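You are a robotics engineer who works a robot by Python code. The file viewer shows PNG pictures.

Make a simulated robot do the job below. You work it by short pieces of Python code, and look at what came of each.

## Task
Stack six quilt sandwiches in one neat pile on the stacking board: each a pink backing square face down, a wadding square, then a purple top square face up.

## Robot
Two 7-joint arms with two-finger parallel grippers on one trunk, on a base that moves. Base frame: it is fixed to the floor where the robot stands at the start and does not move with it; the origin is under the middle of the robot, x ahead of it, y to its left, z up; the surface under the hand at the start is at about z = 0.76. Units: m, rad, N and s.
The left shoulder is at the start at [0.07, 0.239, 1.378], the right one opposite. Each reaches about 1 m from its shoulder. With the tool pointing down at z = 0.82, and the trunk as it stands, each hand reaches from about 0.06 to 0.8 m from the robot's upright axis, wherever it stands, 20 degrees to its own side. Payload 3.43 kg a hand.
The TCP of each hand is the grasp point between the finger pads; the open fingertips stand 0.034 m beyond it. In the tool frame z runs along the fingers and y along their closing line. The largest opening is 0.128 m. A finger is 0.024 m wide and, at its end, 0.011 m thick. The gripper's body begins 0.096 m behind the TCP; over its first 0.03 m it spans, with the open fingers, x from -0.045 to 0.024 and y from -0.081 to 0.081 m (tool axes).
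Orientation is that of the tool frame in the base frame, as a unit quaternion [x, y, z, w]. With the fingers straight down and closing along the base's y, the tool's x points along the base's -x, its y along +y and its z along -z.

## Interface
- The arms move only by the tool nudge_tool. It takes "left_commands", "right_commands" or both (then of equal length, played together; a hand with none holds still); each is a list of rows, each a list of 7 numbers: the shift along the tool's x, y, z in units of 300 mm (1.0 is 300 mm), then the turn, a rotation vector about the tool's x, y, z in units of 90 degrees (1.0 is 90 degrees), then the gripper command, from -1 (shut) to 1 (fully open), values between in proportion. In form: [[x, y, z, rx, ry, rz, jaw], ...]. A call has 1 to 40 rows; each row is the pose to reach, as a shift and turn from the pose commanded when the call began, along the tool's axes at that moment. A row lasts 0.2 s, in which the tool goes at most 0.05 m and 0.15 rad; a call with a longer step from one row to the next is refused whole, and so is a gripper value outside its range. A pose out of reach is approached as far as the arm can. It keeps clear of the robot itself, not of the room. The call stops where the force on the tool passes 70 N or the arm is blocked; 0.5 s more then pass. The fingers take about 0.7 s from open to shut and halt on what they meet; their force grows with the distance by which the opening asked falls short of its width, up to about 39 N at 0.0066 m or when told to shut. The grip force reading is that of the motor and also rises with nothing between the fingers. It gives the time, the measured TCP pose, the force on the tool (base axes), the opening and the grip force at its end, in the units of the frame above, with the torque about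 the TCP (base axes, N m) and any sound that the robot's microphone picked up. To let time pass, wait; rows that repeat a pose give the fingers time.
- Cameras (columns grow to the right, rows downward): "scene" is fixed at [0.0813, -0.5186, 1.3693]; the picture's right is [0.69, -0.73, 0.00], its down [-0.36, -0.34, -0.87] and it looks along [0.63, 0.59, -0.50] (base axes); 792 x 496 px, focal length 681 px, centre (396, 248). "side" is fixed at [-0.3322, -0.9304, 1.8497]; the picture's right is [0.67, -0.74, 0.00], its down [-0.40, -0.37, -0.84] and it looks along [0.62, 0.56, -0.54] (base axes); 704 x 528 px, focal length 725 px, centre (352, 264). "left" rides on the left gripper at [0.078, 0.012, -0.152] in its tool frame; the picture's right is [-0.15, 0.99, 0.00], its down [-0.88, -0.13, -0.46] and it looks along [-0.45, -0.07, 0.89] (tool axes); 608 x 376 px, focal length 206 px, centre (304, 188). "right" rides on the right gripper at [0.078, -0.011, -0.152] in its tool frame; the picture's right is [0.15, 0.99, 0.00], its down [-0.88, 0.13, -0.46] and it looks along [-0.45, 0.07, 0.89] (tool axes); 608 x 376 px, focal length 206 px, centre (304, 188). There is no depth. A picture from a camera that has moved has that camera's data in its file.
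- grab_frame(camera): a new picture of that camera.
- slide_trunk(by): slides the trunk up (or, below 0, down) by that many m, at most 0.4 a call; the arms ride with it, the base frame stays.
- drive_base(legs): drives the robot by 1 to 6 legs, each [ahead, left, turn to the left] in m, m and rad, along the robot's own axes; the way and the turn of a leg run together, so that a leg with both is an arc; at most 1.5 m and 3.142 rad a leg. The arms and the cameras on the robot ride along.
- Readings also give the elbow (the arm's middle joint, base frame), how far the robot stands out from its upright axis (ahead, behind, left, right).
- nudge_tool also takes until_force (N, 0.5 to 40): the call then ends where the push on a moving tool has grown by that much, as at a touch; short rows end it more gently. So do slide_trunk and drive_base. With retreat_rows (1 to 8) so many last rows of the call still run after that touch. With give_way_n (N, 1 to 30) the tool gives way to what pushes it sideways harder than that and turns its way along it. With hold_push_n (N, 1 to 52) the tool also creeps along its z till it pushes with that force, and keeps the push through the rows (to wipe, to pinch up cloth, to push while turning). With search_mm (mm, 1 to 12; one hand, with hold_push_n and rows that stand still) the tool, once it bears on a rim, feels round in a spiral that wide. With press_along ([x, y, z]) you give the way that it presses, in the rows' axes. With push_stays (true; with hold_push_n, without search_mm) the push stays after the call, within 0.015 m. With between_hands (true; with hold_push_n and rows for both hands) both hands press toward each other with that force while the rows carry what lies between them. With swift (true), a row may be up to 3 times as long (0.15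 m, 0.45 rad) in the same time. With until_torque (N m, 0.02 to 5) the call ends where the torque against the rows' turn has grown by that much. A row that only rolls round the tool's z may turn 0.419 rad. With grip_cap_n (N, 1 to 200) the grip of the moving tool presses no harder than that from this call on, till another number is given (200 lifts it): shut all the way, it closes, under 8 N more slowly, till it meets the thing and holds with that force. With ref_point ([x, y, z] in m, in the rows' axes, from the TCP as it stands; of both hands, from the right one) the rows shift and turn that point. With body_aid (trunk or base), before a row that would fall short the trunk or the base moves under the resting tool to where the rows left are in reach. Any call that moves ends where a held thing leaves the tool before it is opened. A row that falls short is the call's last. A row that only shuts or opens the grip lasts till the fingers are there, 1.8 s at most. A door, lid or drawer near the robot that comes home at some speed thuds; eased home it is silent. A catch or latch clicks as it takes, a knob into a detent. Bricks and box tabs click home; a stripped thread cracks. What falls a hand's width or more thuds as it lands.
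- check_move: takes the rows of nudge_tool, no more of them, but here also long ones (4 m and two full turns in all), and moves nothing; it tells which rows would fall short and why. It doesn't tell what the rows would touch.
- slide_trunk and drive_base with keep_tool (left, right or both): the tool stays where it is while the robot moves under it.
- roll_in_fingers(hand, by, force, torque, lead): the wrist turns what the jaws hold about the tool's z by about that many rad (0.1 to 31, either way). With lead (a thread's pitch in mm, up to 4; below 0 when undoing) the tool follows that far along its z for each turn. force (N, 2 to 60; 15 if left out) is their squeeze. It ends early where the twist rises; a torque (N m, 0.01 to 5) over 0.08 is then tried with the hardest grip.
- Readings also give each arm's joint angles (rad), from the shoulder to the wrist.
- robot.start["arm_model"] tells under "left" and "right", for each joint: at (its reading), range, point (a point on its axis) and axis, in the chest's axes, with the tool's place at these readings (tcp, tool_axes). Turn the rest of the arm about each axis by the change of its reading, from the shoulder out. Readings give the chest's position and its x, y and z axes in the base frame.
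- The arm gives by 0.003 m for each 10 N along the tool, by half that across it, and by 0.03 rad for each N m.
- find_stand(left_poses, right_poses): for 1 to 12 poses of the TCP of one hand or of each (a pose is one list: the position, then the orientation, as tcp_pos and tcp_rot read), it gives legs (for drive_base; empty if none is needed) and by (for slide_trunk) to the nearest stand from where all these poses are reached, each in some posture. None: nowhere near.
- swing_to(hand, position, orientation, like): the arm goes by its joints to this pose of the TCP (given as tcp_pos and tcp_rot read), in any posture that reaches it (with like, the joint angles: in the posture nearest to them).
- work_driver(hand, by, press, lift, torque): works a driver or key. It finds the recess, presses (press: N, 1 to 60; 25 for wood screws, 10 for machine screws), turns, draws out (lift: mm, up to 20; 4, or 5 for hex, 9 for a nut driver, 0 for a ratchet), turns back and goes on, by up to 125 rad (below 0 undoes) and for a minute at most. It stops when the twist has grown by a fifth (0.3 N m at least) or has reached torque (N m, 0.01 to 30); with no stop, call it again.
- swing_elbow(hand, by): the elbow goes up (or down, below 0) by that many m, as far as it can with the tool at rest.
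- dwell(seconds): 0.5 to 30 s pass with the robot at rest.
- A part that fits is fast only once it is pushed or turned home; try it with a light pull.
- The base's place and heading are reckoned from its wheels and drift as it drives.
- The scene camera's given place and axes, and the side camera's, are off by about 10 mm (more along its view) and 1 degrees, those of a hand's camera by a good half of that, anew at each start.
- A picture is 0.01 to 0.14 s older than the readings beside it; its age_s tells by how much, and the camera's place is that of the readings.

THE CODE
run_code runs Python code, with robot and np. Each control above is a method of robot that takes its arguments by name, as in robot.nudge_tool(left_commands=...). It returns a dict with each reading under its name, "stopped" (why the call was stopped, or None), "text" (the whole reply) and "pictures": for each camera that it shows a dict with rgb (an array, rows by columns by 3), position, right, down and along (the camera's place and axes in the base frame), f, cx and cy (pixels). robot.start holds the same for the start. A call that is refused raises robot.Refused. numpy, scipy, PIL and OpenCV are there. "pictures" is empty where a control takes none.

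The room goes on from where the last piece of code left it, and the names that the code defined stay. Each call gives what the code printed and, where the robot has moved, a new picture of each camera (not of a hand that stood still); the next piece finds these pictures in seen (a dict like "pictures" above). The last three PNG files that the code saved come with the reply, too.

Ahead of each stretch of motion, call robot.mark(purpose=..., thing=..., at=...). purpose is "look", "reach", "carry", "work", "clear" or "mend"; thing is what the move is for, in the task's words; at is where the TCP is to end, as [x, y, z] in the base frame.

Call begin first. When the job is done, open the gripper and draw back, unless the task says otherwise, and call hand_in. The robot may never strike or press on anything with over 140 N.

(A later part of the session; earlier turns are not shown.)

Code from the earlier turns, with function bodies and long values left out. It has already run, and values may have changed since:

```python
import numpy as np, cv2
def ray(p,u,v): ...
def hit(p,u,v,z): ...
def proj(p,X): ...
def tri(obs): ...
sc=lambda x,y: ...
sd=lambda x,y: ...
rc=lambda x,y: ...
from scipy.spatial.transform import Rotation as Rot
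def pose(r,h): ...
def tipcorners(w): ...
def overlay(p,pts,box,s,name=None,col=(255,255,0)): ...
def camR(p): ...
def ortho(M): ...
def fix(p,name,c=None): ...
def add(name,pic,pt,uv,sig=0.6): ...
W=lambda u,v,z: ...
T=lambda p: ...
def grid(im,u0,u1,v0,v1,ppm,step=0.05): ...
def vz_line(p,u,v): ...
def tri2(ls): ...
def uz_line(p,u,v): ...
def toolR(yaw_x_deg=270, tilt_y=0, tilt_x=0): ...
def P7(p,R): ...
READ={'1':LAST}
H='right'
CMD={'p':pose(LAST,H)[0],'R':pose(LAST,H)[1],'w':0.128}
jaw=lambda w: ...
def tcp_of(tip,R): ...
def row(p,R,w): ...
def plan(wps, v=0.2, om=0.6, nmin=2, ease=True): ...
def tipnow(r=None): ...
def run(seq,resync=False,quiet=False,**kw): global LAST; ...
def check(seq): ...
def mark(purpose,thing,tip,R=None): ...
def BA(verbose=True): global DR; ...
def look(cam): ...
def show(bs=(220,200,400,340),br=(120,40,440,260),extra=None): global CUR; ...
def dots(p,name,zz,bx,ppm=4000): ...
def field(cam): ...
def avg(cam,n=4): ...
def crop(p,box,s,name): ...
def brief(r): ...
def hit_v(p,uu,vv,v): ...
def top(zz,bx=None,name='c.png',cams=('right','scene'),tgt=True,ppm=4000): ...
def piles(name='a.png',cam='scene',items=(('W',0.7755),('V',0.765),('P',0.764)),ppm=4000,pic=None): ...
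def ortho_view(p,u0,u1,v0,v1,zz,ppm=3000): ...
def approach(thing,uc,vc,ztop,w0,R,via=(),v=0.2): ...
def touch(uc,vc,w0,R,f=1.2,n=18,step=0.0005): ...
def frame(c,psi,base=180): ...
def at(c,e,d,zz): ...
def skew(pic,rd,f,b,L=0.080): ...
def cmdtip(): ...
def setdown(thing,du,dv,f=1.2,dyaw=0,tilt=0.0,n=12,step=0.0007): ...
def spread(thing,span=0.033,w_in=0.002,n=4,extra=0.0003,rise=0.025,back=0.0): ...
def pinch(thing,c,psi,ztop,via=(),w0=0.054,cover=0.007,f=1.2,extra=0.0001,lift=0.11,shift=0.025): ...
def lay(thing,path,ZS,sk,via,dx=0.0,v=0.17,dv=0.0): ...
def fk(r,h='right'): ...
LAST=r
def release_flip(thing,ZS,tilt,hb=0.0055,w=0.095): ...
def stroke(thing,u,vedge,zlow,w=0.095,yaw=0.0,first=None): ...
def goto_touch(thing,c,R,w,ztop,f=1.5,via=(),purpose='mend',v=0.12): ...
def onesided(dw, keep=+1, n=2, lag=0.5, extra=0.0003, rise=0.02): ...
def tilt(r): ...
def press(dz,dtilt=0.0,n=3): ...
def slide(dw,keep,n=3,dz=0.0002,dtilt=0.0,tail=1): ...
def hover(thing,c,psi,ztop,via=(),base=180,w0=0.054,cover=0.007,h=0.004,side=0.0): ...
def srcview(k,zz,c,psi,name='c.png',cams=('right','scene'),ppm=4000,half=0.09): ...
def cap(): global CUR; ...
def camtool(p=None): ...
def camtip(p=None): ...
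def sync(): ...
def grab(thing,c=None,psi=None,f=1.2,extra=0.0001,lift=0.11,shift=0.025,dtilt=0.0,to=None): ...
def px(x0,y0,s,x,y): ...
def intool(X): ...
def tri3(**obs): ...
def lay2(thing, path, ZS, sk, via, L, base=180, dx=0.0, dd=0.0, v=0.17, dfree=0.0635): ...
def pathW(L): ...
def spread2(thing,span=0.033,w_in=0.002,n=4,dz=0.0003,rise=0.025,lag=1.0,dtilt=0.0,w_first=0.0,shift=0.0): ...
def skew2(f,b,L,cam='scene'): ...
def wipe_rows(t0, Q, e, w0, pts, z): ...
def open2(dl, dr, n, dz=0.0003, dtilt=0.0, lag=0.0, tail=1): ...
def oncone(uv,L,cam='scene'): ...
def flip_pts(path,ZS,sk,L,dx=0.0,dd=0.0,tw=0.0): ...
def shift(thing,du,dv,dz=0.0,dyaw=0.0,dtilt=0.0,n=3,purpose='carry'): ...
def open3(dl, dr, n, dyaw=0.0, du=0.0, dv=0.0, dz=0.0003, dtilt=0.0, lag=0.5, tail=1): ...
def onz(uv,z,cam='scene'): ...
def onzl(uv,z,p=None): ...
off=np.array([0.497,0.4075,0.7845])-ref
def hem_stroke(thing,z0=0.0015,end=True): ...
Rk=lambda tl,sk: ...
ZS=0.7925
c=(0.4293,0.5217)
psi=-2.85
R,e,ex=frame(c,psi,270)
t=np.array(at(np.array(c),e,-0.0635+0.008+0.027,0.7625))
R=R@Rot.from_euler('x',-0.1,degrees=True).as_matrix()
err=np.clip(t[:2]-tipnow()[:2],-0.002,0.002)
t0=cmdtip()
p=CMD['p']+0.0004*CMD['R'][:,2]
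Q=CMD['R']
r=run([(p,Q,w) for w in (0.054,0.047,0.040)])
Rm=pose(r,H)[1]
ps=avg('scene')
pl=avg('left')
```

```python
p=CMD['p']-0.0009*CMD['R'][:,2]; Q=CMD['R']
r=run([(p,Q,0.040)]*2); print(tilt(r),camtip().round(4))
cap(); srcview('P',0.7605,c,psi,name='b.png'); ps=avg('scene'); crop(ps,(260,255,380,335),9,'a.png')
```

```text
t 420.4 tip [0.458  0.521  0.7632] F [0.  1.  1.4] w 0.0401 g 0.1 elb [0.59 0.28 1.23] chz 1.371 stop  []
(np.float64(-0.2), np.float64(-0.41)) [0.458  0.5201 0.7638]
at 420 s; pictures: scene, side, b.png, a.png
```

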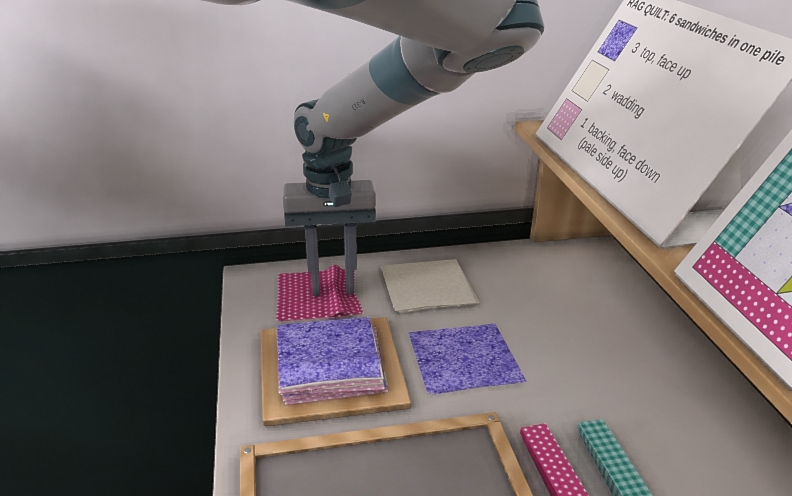

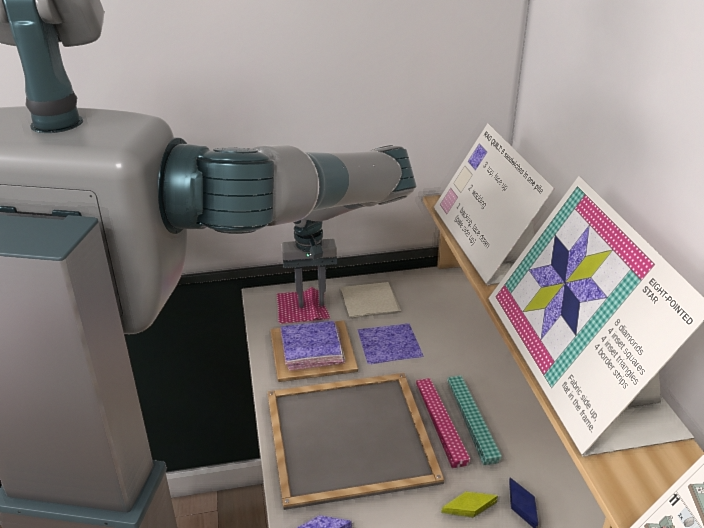

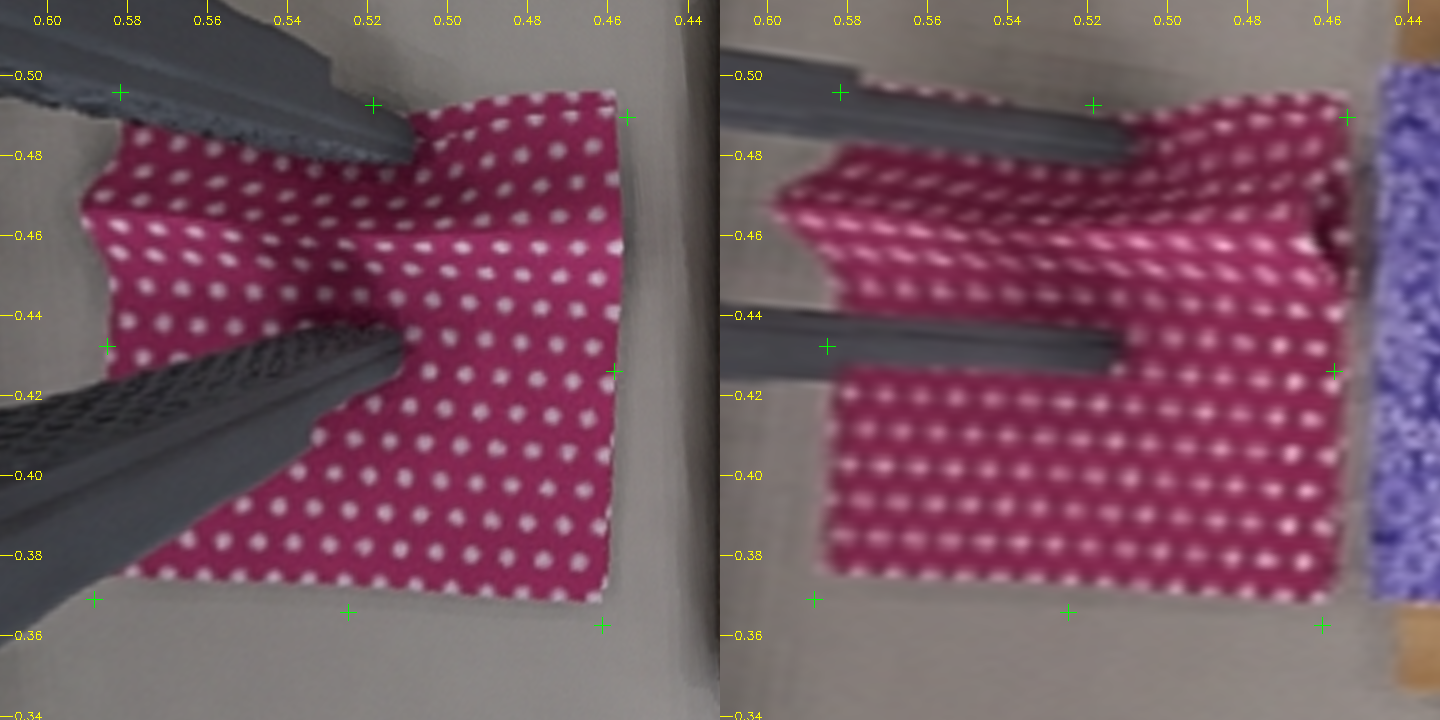

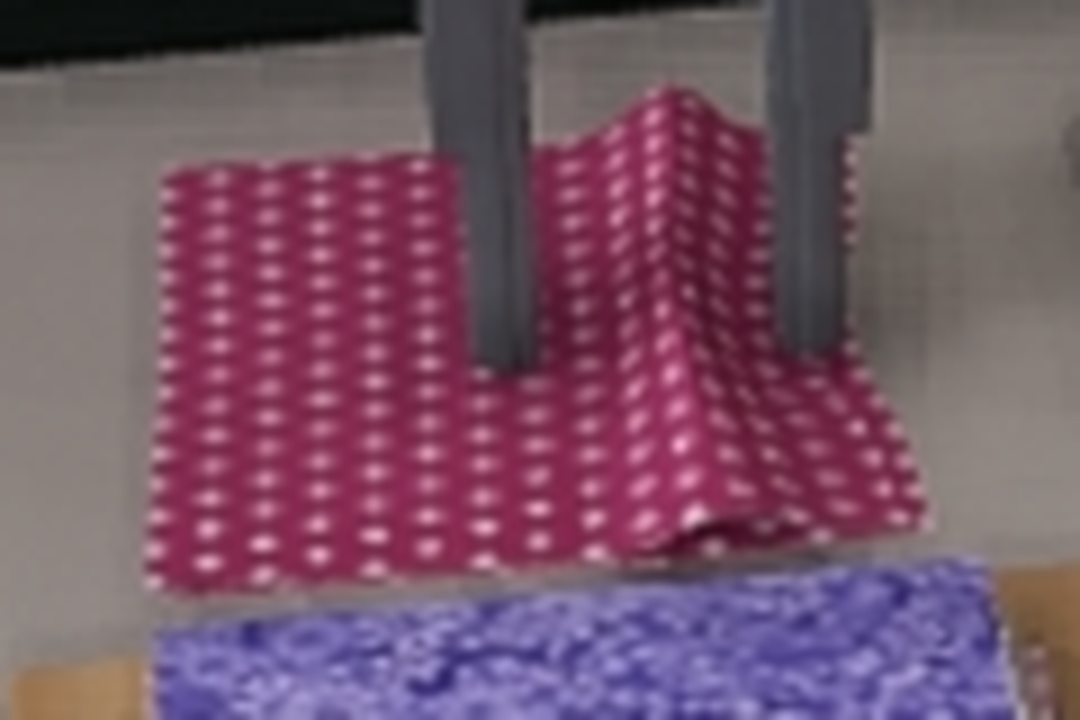

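```python
p=CMD['p']-0.0018*CMD['R'][:,2]; Q=CMD['R']
r=run([(p,Q,0.040)]*3); print(tilt(r),camtip().round(4))
cap(); srcview('P',0.7605,c,psi,name='b.png'); ps=avg('scene'); crop(ps,(260,255,380,335),9,'a.png')
```

```text
t 421.1 tip [0.4585 0.5219 0.7635] F [ 0.9 -0.2 -0.2] w 0.0401 g 0.0 elb [0.59 0.28 1.23] chz 1.371 stop  []
(np.float64(-0.2), np.float64(-0.41)) [0.4596 0.5215 0.765 ]
at 421 s; pictures: scene, side, b.png, a.png
```

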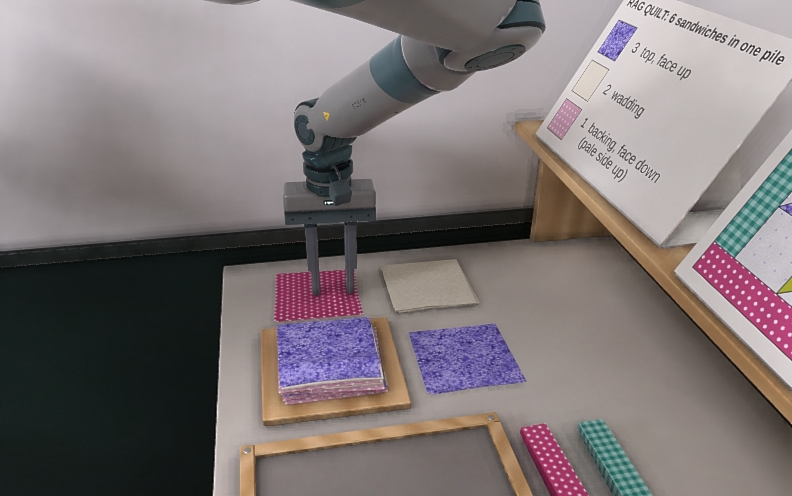

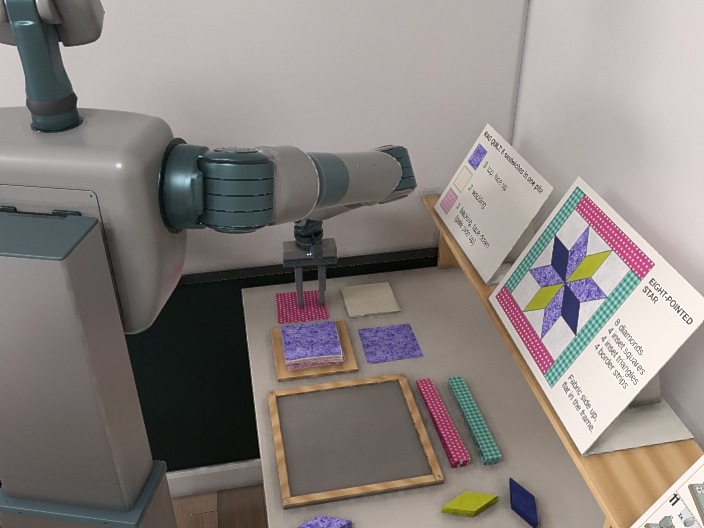

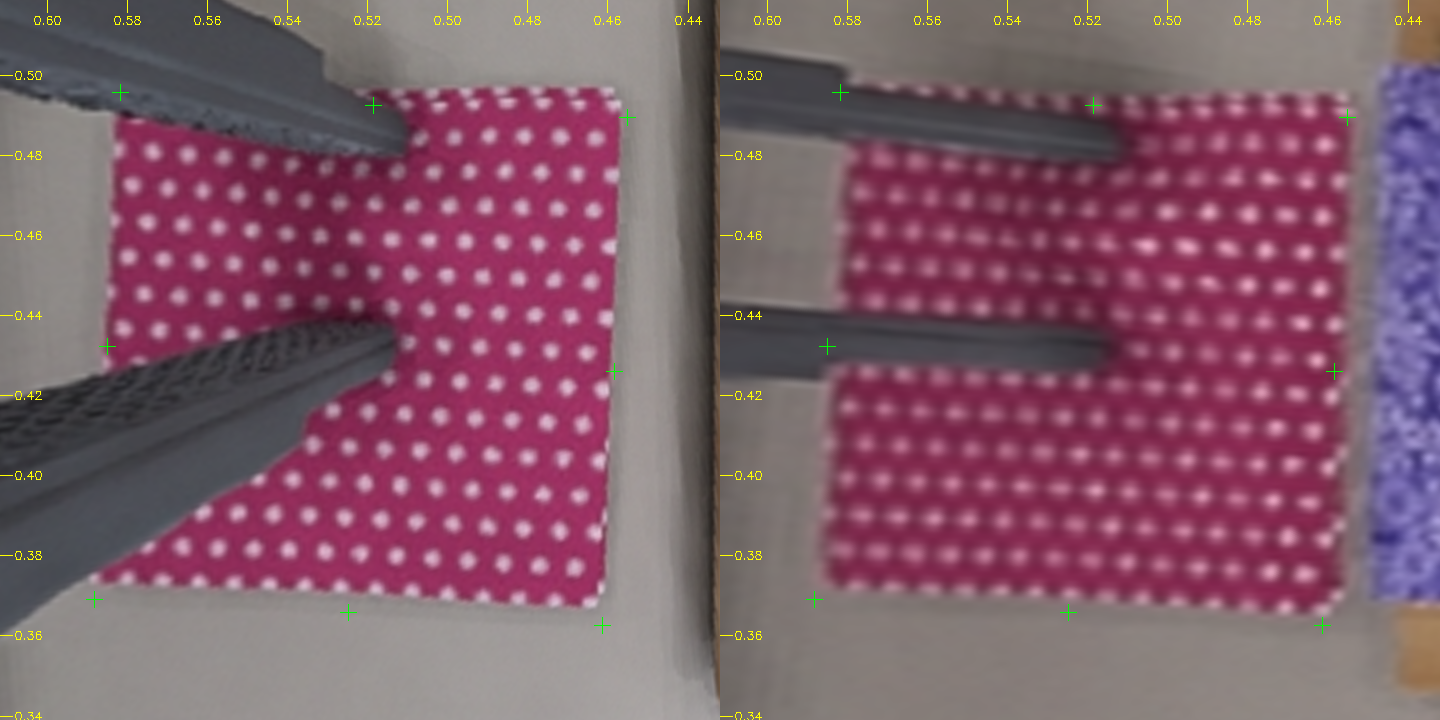

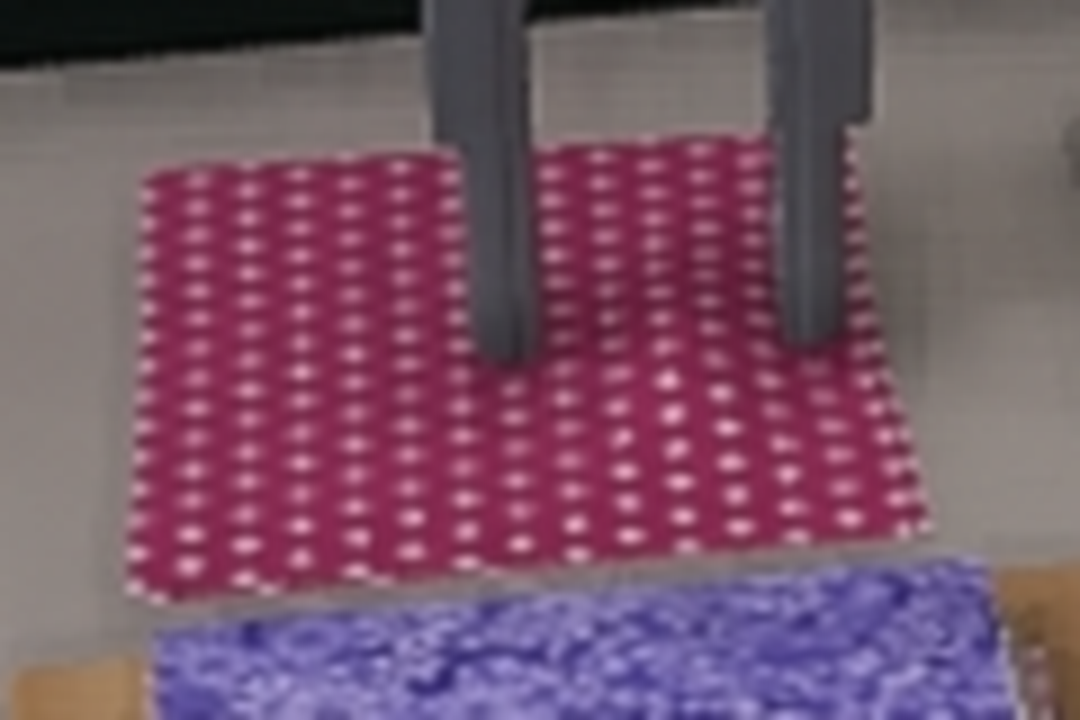

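```python
c=(0.4310,0.5226); psi=-2.6
_,e,ex=frame(c,psi,270); t=np.array(at(np.array(c),e,-0.0635+0.008+0.027,0.7625)); Q=CMD['R']; t0=cmdtip(); err=np.clip(t[:2]-camtip()[:2],-0.002,0.002); print(t,err)
mark('mend','pink backing square',t,Q)
run([(tcp_of(t0+[*err,0.0005],Q),Q,0.054)]); t0=cmdtip()
r=run([(tcp_of(t0+[0,0,-0.0006*i],Q),Q,0.054) for i in range(1,14)],until_force=1.5); print(tilt(r))
mark('work','pink backing square',tipnow(),CMD['R'])
p=CMD['p']+0.0003*CMD['R'][:,2]; Q=CMD['R']
r=run([(p,Q,w) for w in (0.046,0.038,0.029,0.020)]); Rm=pose(r,H)[1]; print(tilt(r),(Rm.T@np.array(r['right_torque'])).round(3))
cap(); srcview('P',0.7605,c,psi,name='b.png'); ps=avg('scene'); crop(ps,(260,255,380,335),9,'a.png')
```

```text
[0.45947066 0.52130715 0.7625    ] [-0.00016259 -0.00017912]
t 421.7 tip [0.4584 0.5219 0.7636] F [ 0.2 -0.6  0.2] w 0.0541 g 0.0 elb [0.59 0.28 1.23] chz 1.371 stop  []
t 424.0 tip [0.4562 0.5224 0.7634] F [0.42 0.44 1.2 ] w 0.0541 g 0.1 elb [0.58 0.27 1.23] chz 1.371 stop stopped in row 9 (right hand): the force on the tool changed by as muc []
(np.float64(-0.09), np.float64(-0.46))
t 425.8 tip [0.456  0.5191 0.7624] F [-0.02  0.36  0.2 ] w 0.0176 g 0.3 elb [0.58 0.27 1.23] chz 1.371 stop  []
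(np.float64(-0.1), np.float64(-0.21)) [-0.037  0.018 -0.   ]
at 426 s; pictures: scene, right, side, b.png, a.png
```

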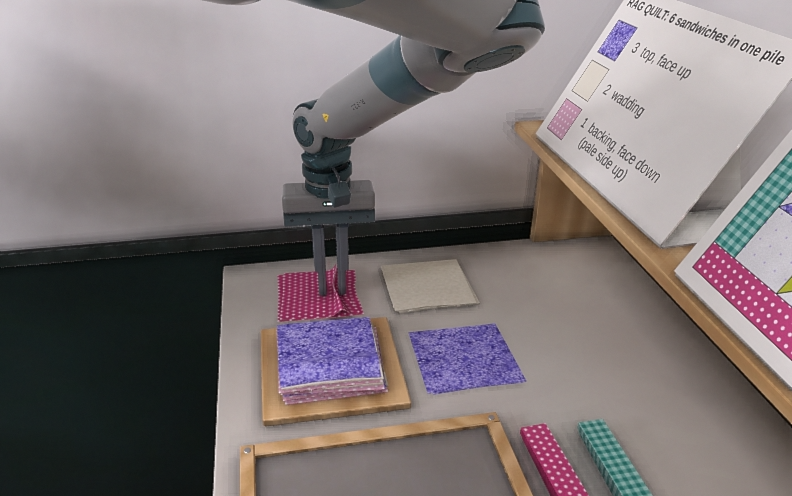

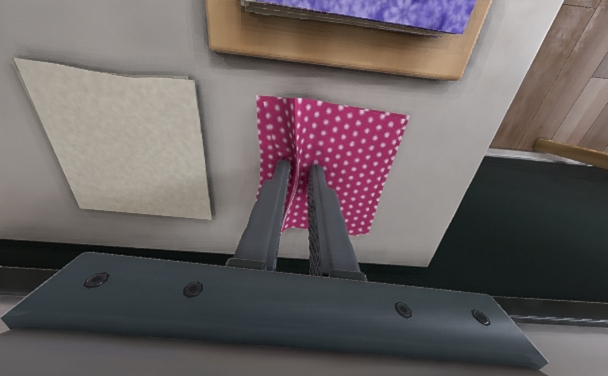

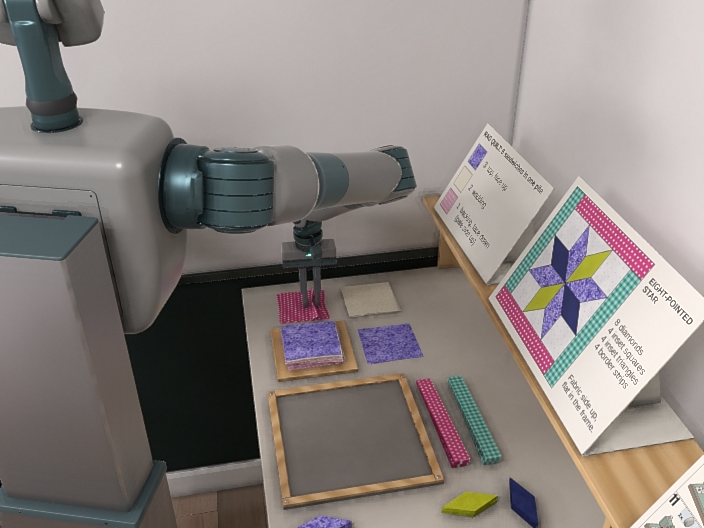

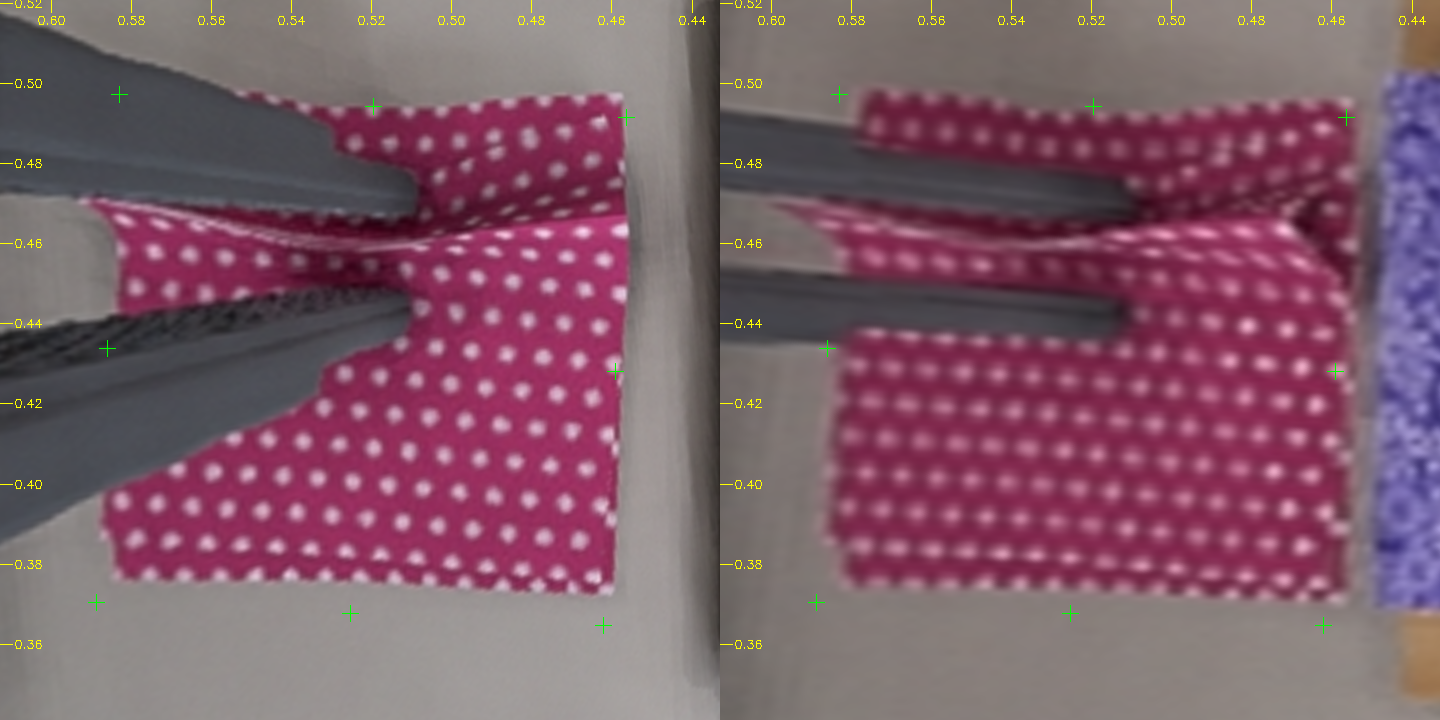

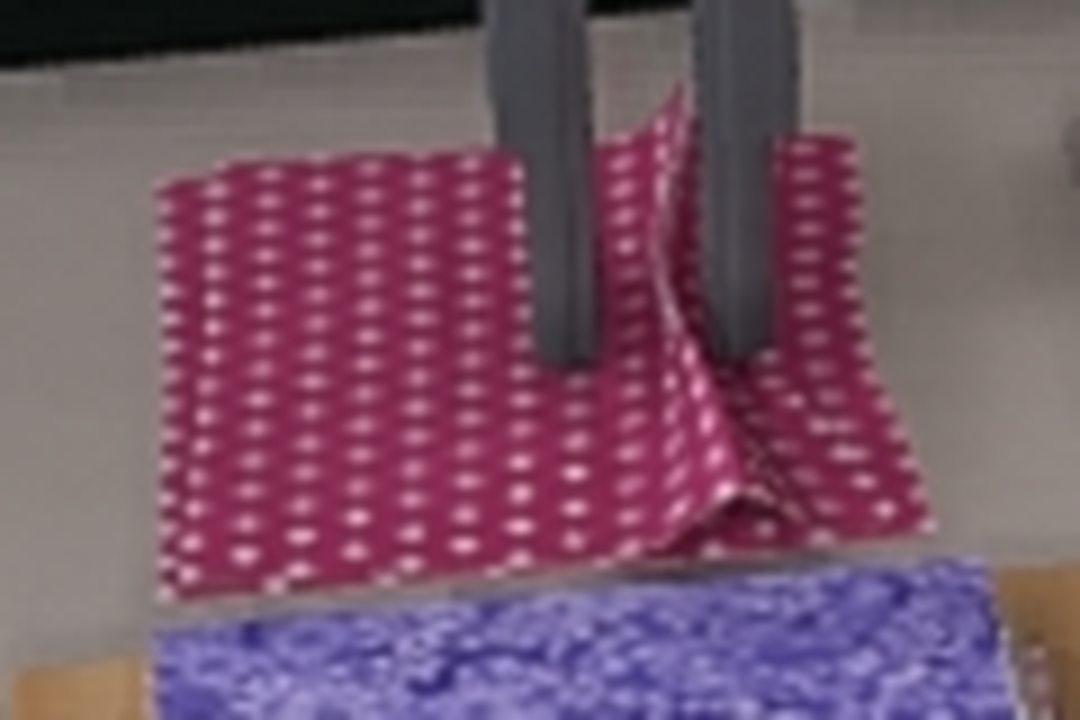

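```python
r=run([(CMD['p'],CMD['R'],w) for w in (0.009,0.0)]); READ['pinched']=look('right')
if 0.001<r['right_width']<0.003:
    t0=tipnow(); R,e,ex=frame(c,psi,270)
    mark('carry','pink backing square',at(t0,e,0.020,t0[2]+0.102),R)
    run(plan([(at(t0,e,0.003,t0[2]+0.035),R,0.0),(at(t0,e,0.020,t0[2]+0.102),R,0.0)],v=0.14))
cap(); crop(CUR['scene'],(250,200,390,340),8,'a.png'); crop(CUR['right'],(220,60,420,240),6,'b.png'); crop(READ['pinched'],(220,60,420,240),6,'c.png')
```

```text
t 426.8 tip [0.4558 0.5193 0.7623] F [-0.22 -1.04  0.7 ] w 0.0023 g 29.3 elb [0.58 0.27 1.23] chz 1.371 stop  []
t 428.2 tip [0.4378 0.5178 0.8627] F [-0.66 -0.12  0.6 ] w 0.0023 g 29.9 elb [0.61 0.27 1.29] chz 1.371 stop  []
at 429 s; pictures: scene, right, side, a.png, b.png, c.png
```

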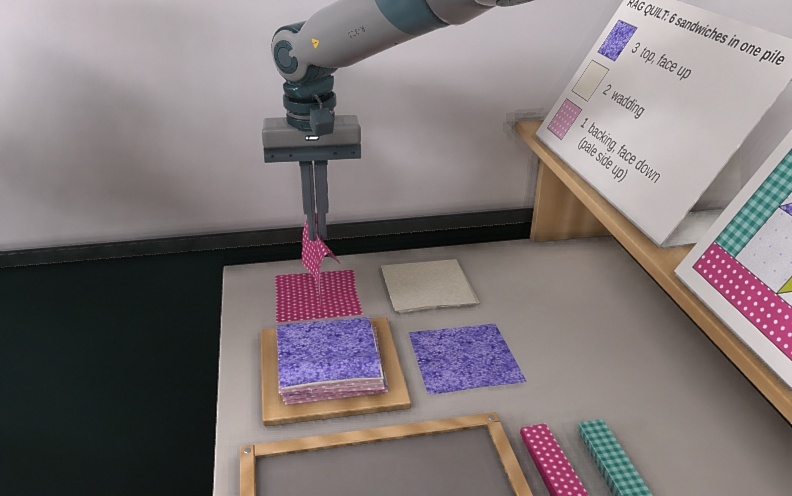

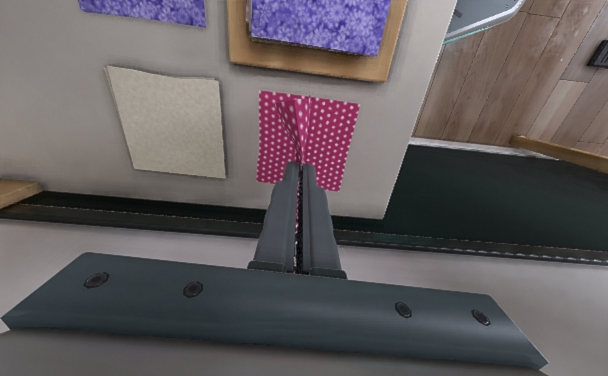

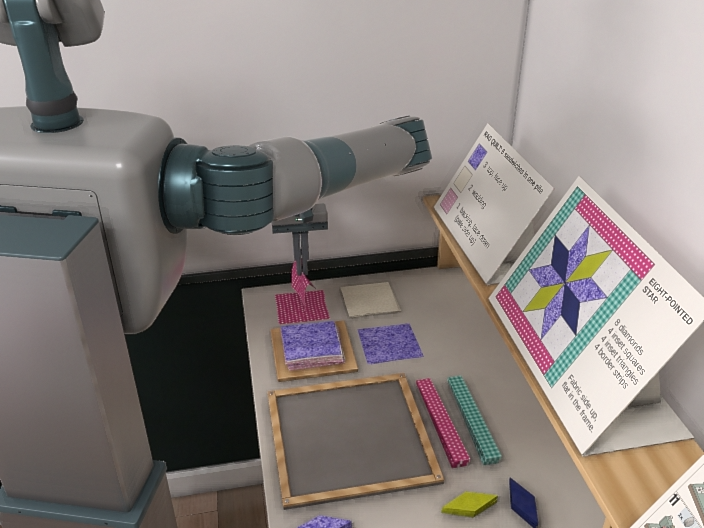

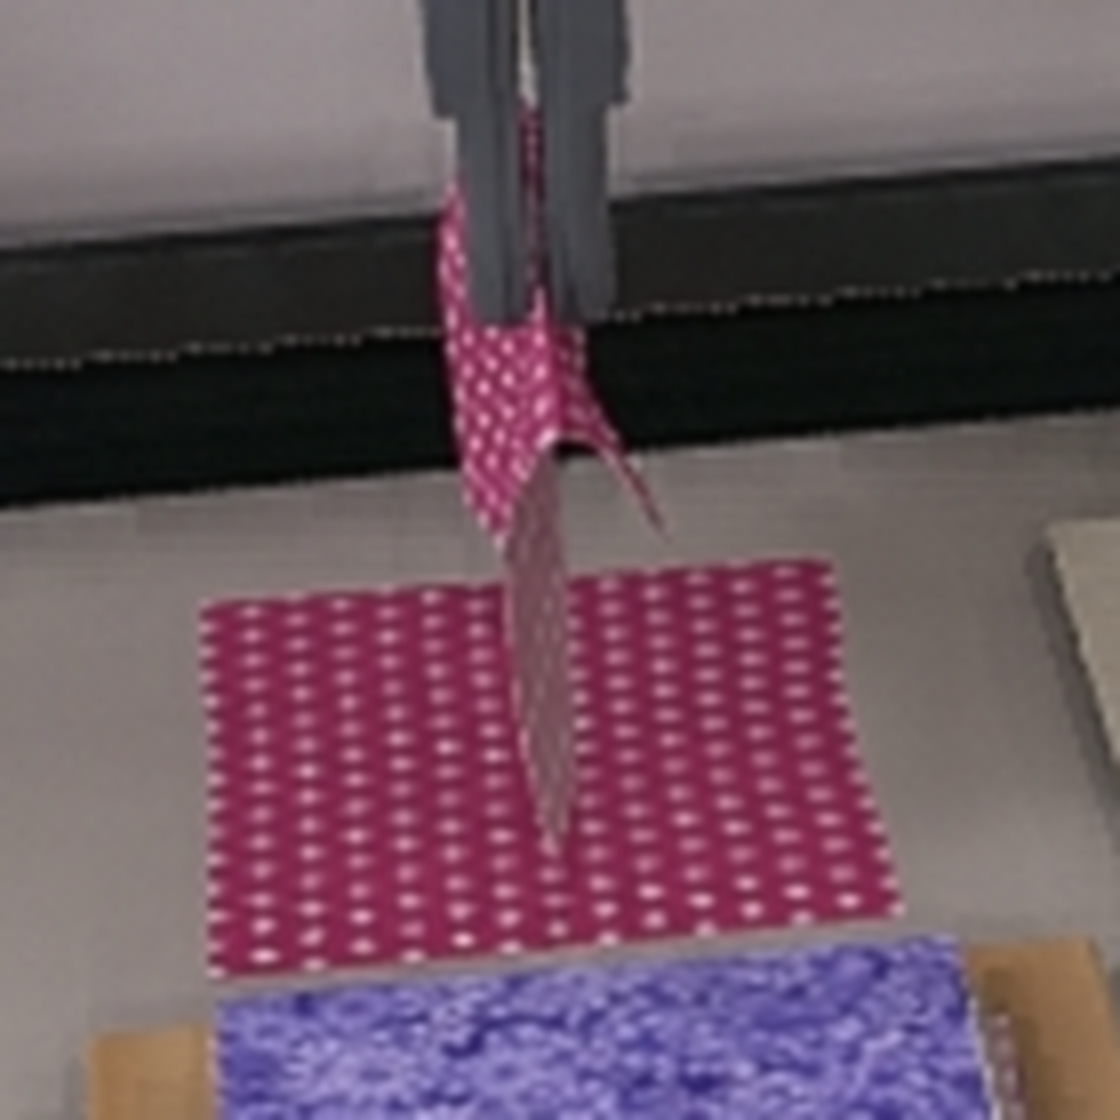

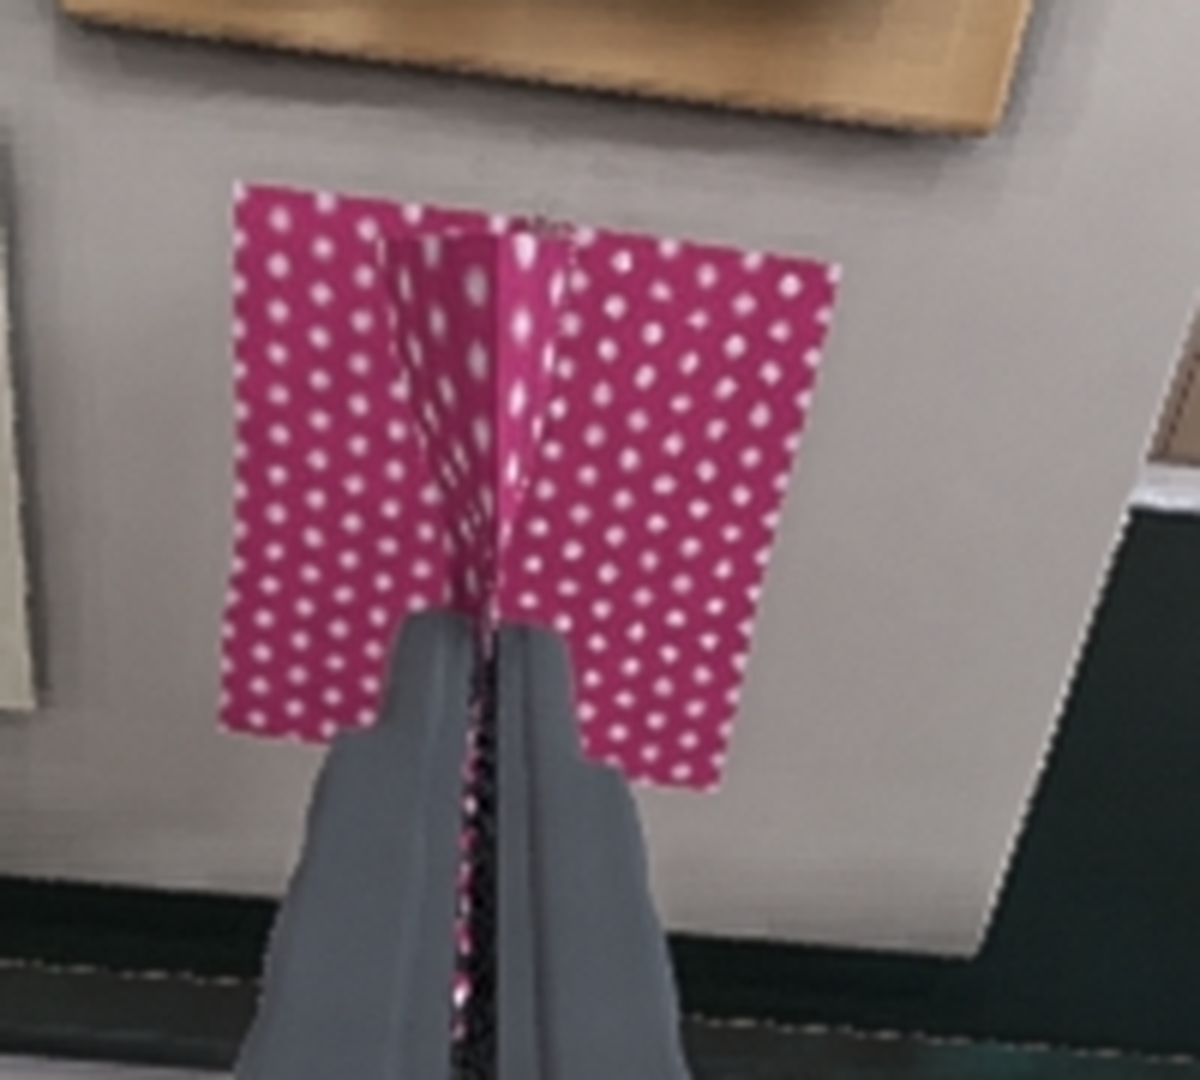

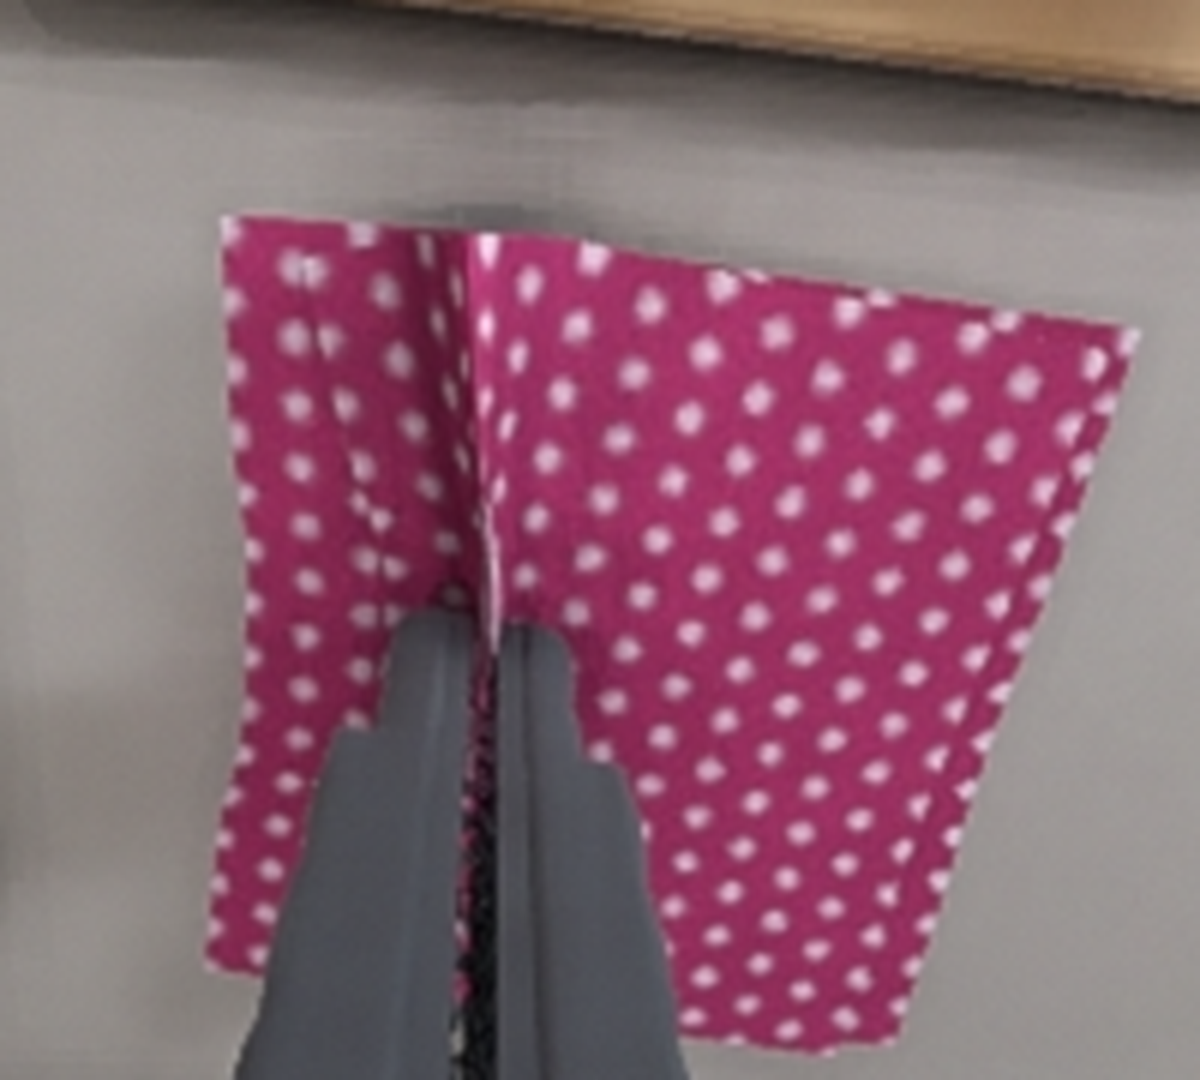

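```python
sync(); P0=flip_pts([(-0.068,0.092,0,1)],ZS,0,0.083,tw=0)[0]
mark('carry','pink backing square',P0[0],P0[1])
seq=plan([((0.450,0.475,0.893),R,0.0),((0.495,0.365,0.895),P0[1],0.0),P0],v=0.15)
print(check(seq)[:60]); run(seq); print(P0[0],camtip().round(4))
cap(); CUR['left']=look('left'); crop(CUR['scene'],(330,270,430,390),10,'a.png'); crop(CUR['right'],(260,70,360,190),10,'b.png'); crop(CUR['left'],(0,190,60,250),16,'c.png')
```

```text
every row is in reach
t 431.8 tip [0.4979 0.3391 0.8833] F [-0.04  0.22  0.7 ] w 0.0023 g 29.9 elb [0.7  0.12 1.31] chz 1.3687 stop  []
[0.50148509 0.34107592 0.8845    ] [0.5008 0.3398 0.8835]
at 432 s; pictures: scene, right, side, a.png, b.png, c.png
```

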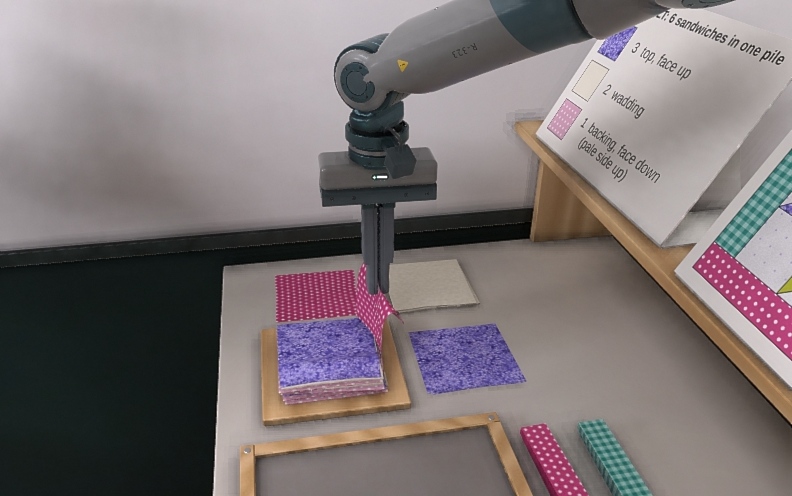

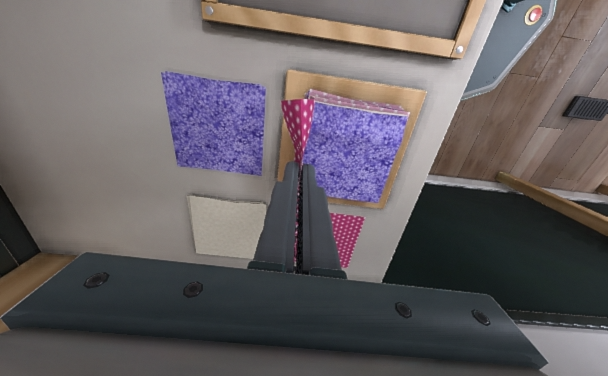

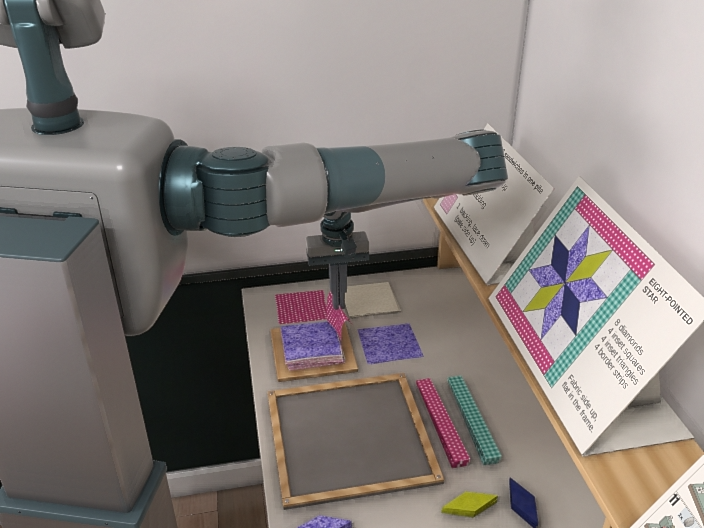

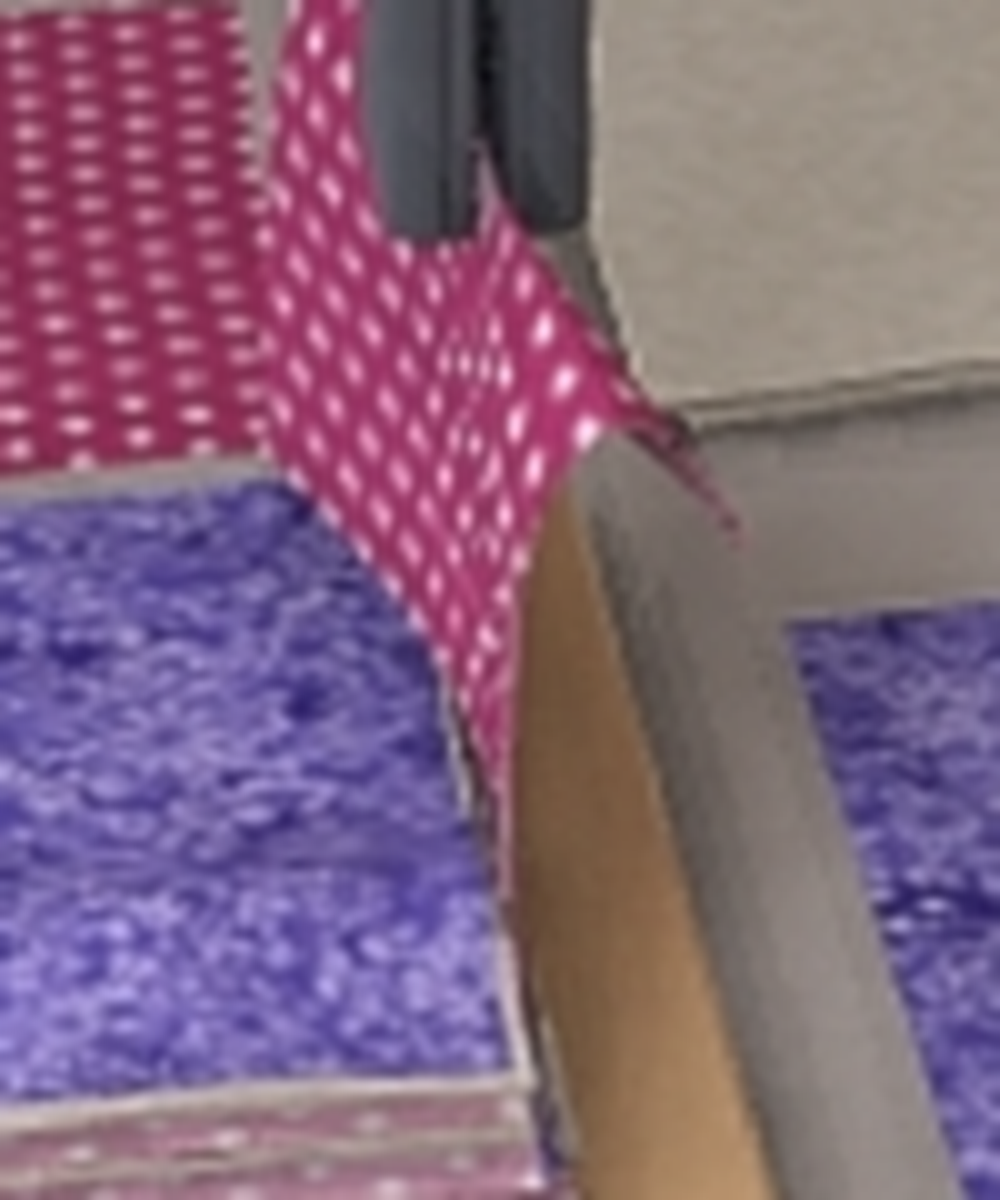

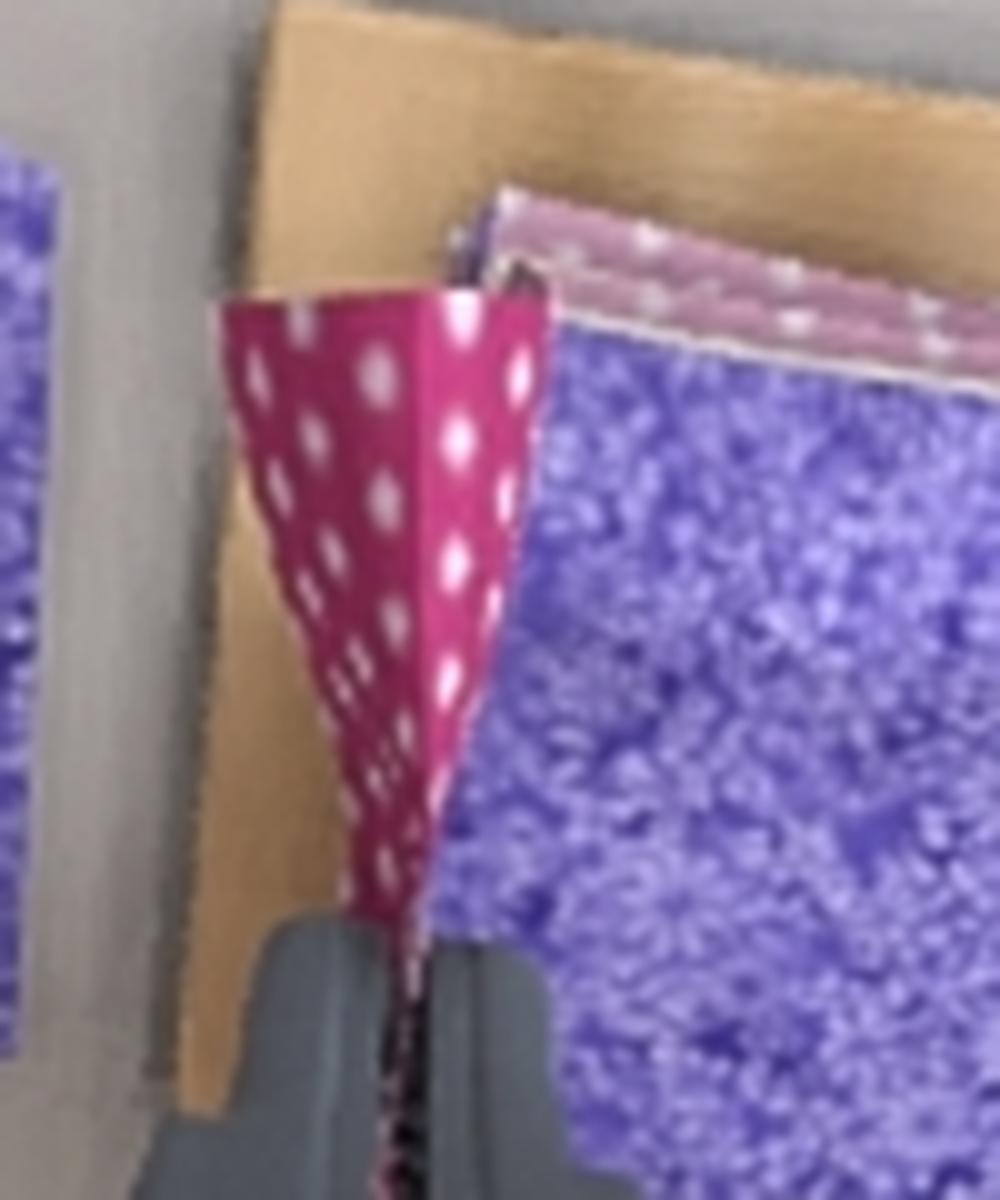

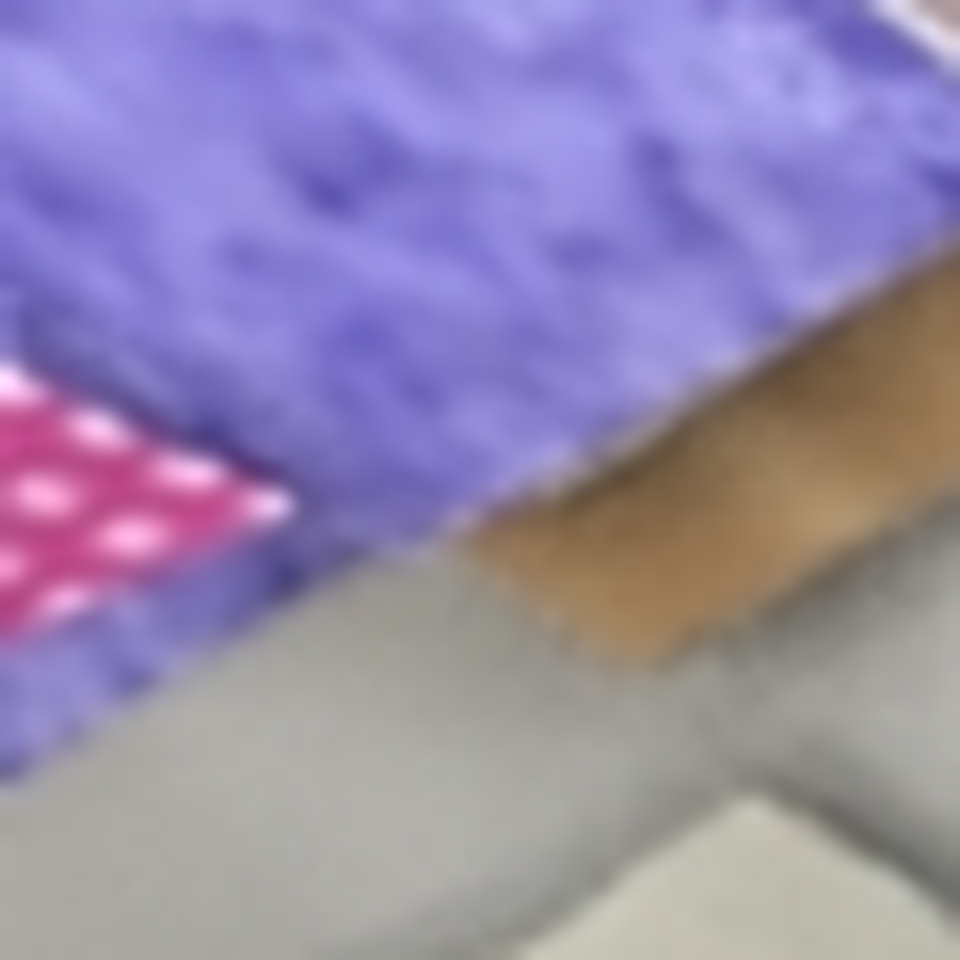

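```python
tri3(scene=px(330,270,10,503,905),right=px(260,70,10,520,260))
tri3(scene=px(330,270,10,742,550),right=px(260,70,10,218,300))
for z in(0.799,0.802,0.805): print(z,onz(px(330,270,10,258,440),z),(onzl(px(0,190,16,300,505),z)+off).round(4), onz(px(330,270,10,440,650),z))
print((onzl(px(0,190,16,385,568),0.790)+off).round(4))
```

```text
table [0.4935 0.2765 0.82  ] tool [0.0633 0.006  0.0635] [array([1.9, 0.1]), array([2. , 0.8])]
table [0.5218 0.2804 0.8674] tool [ 0.0588 -0.0223  0.0162] [array([ 0.9, -0.1]), array([1.3, 0.4])]
0.799 [0.4781 0.4047 0.799 ] [0.4786 0.3981 0.799 ] [0.4956 0.3542 0.799 ]
0.802 [0.4776 0.4006 0.802 ] [0.4731 0.3985 0.802 ] [0.495  0.3504 0.802 ]
0.805 [0.4771 0.3965 0.805 ] [0.4676 0.3989 0.805 ] [0.4944 0.3466 0.805 ]
[0.4957 0.4076 0.79  ]
at 432 s; pictures: none, as the robot has not moved
```

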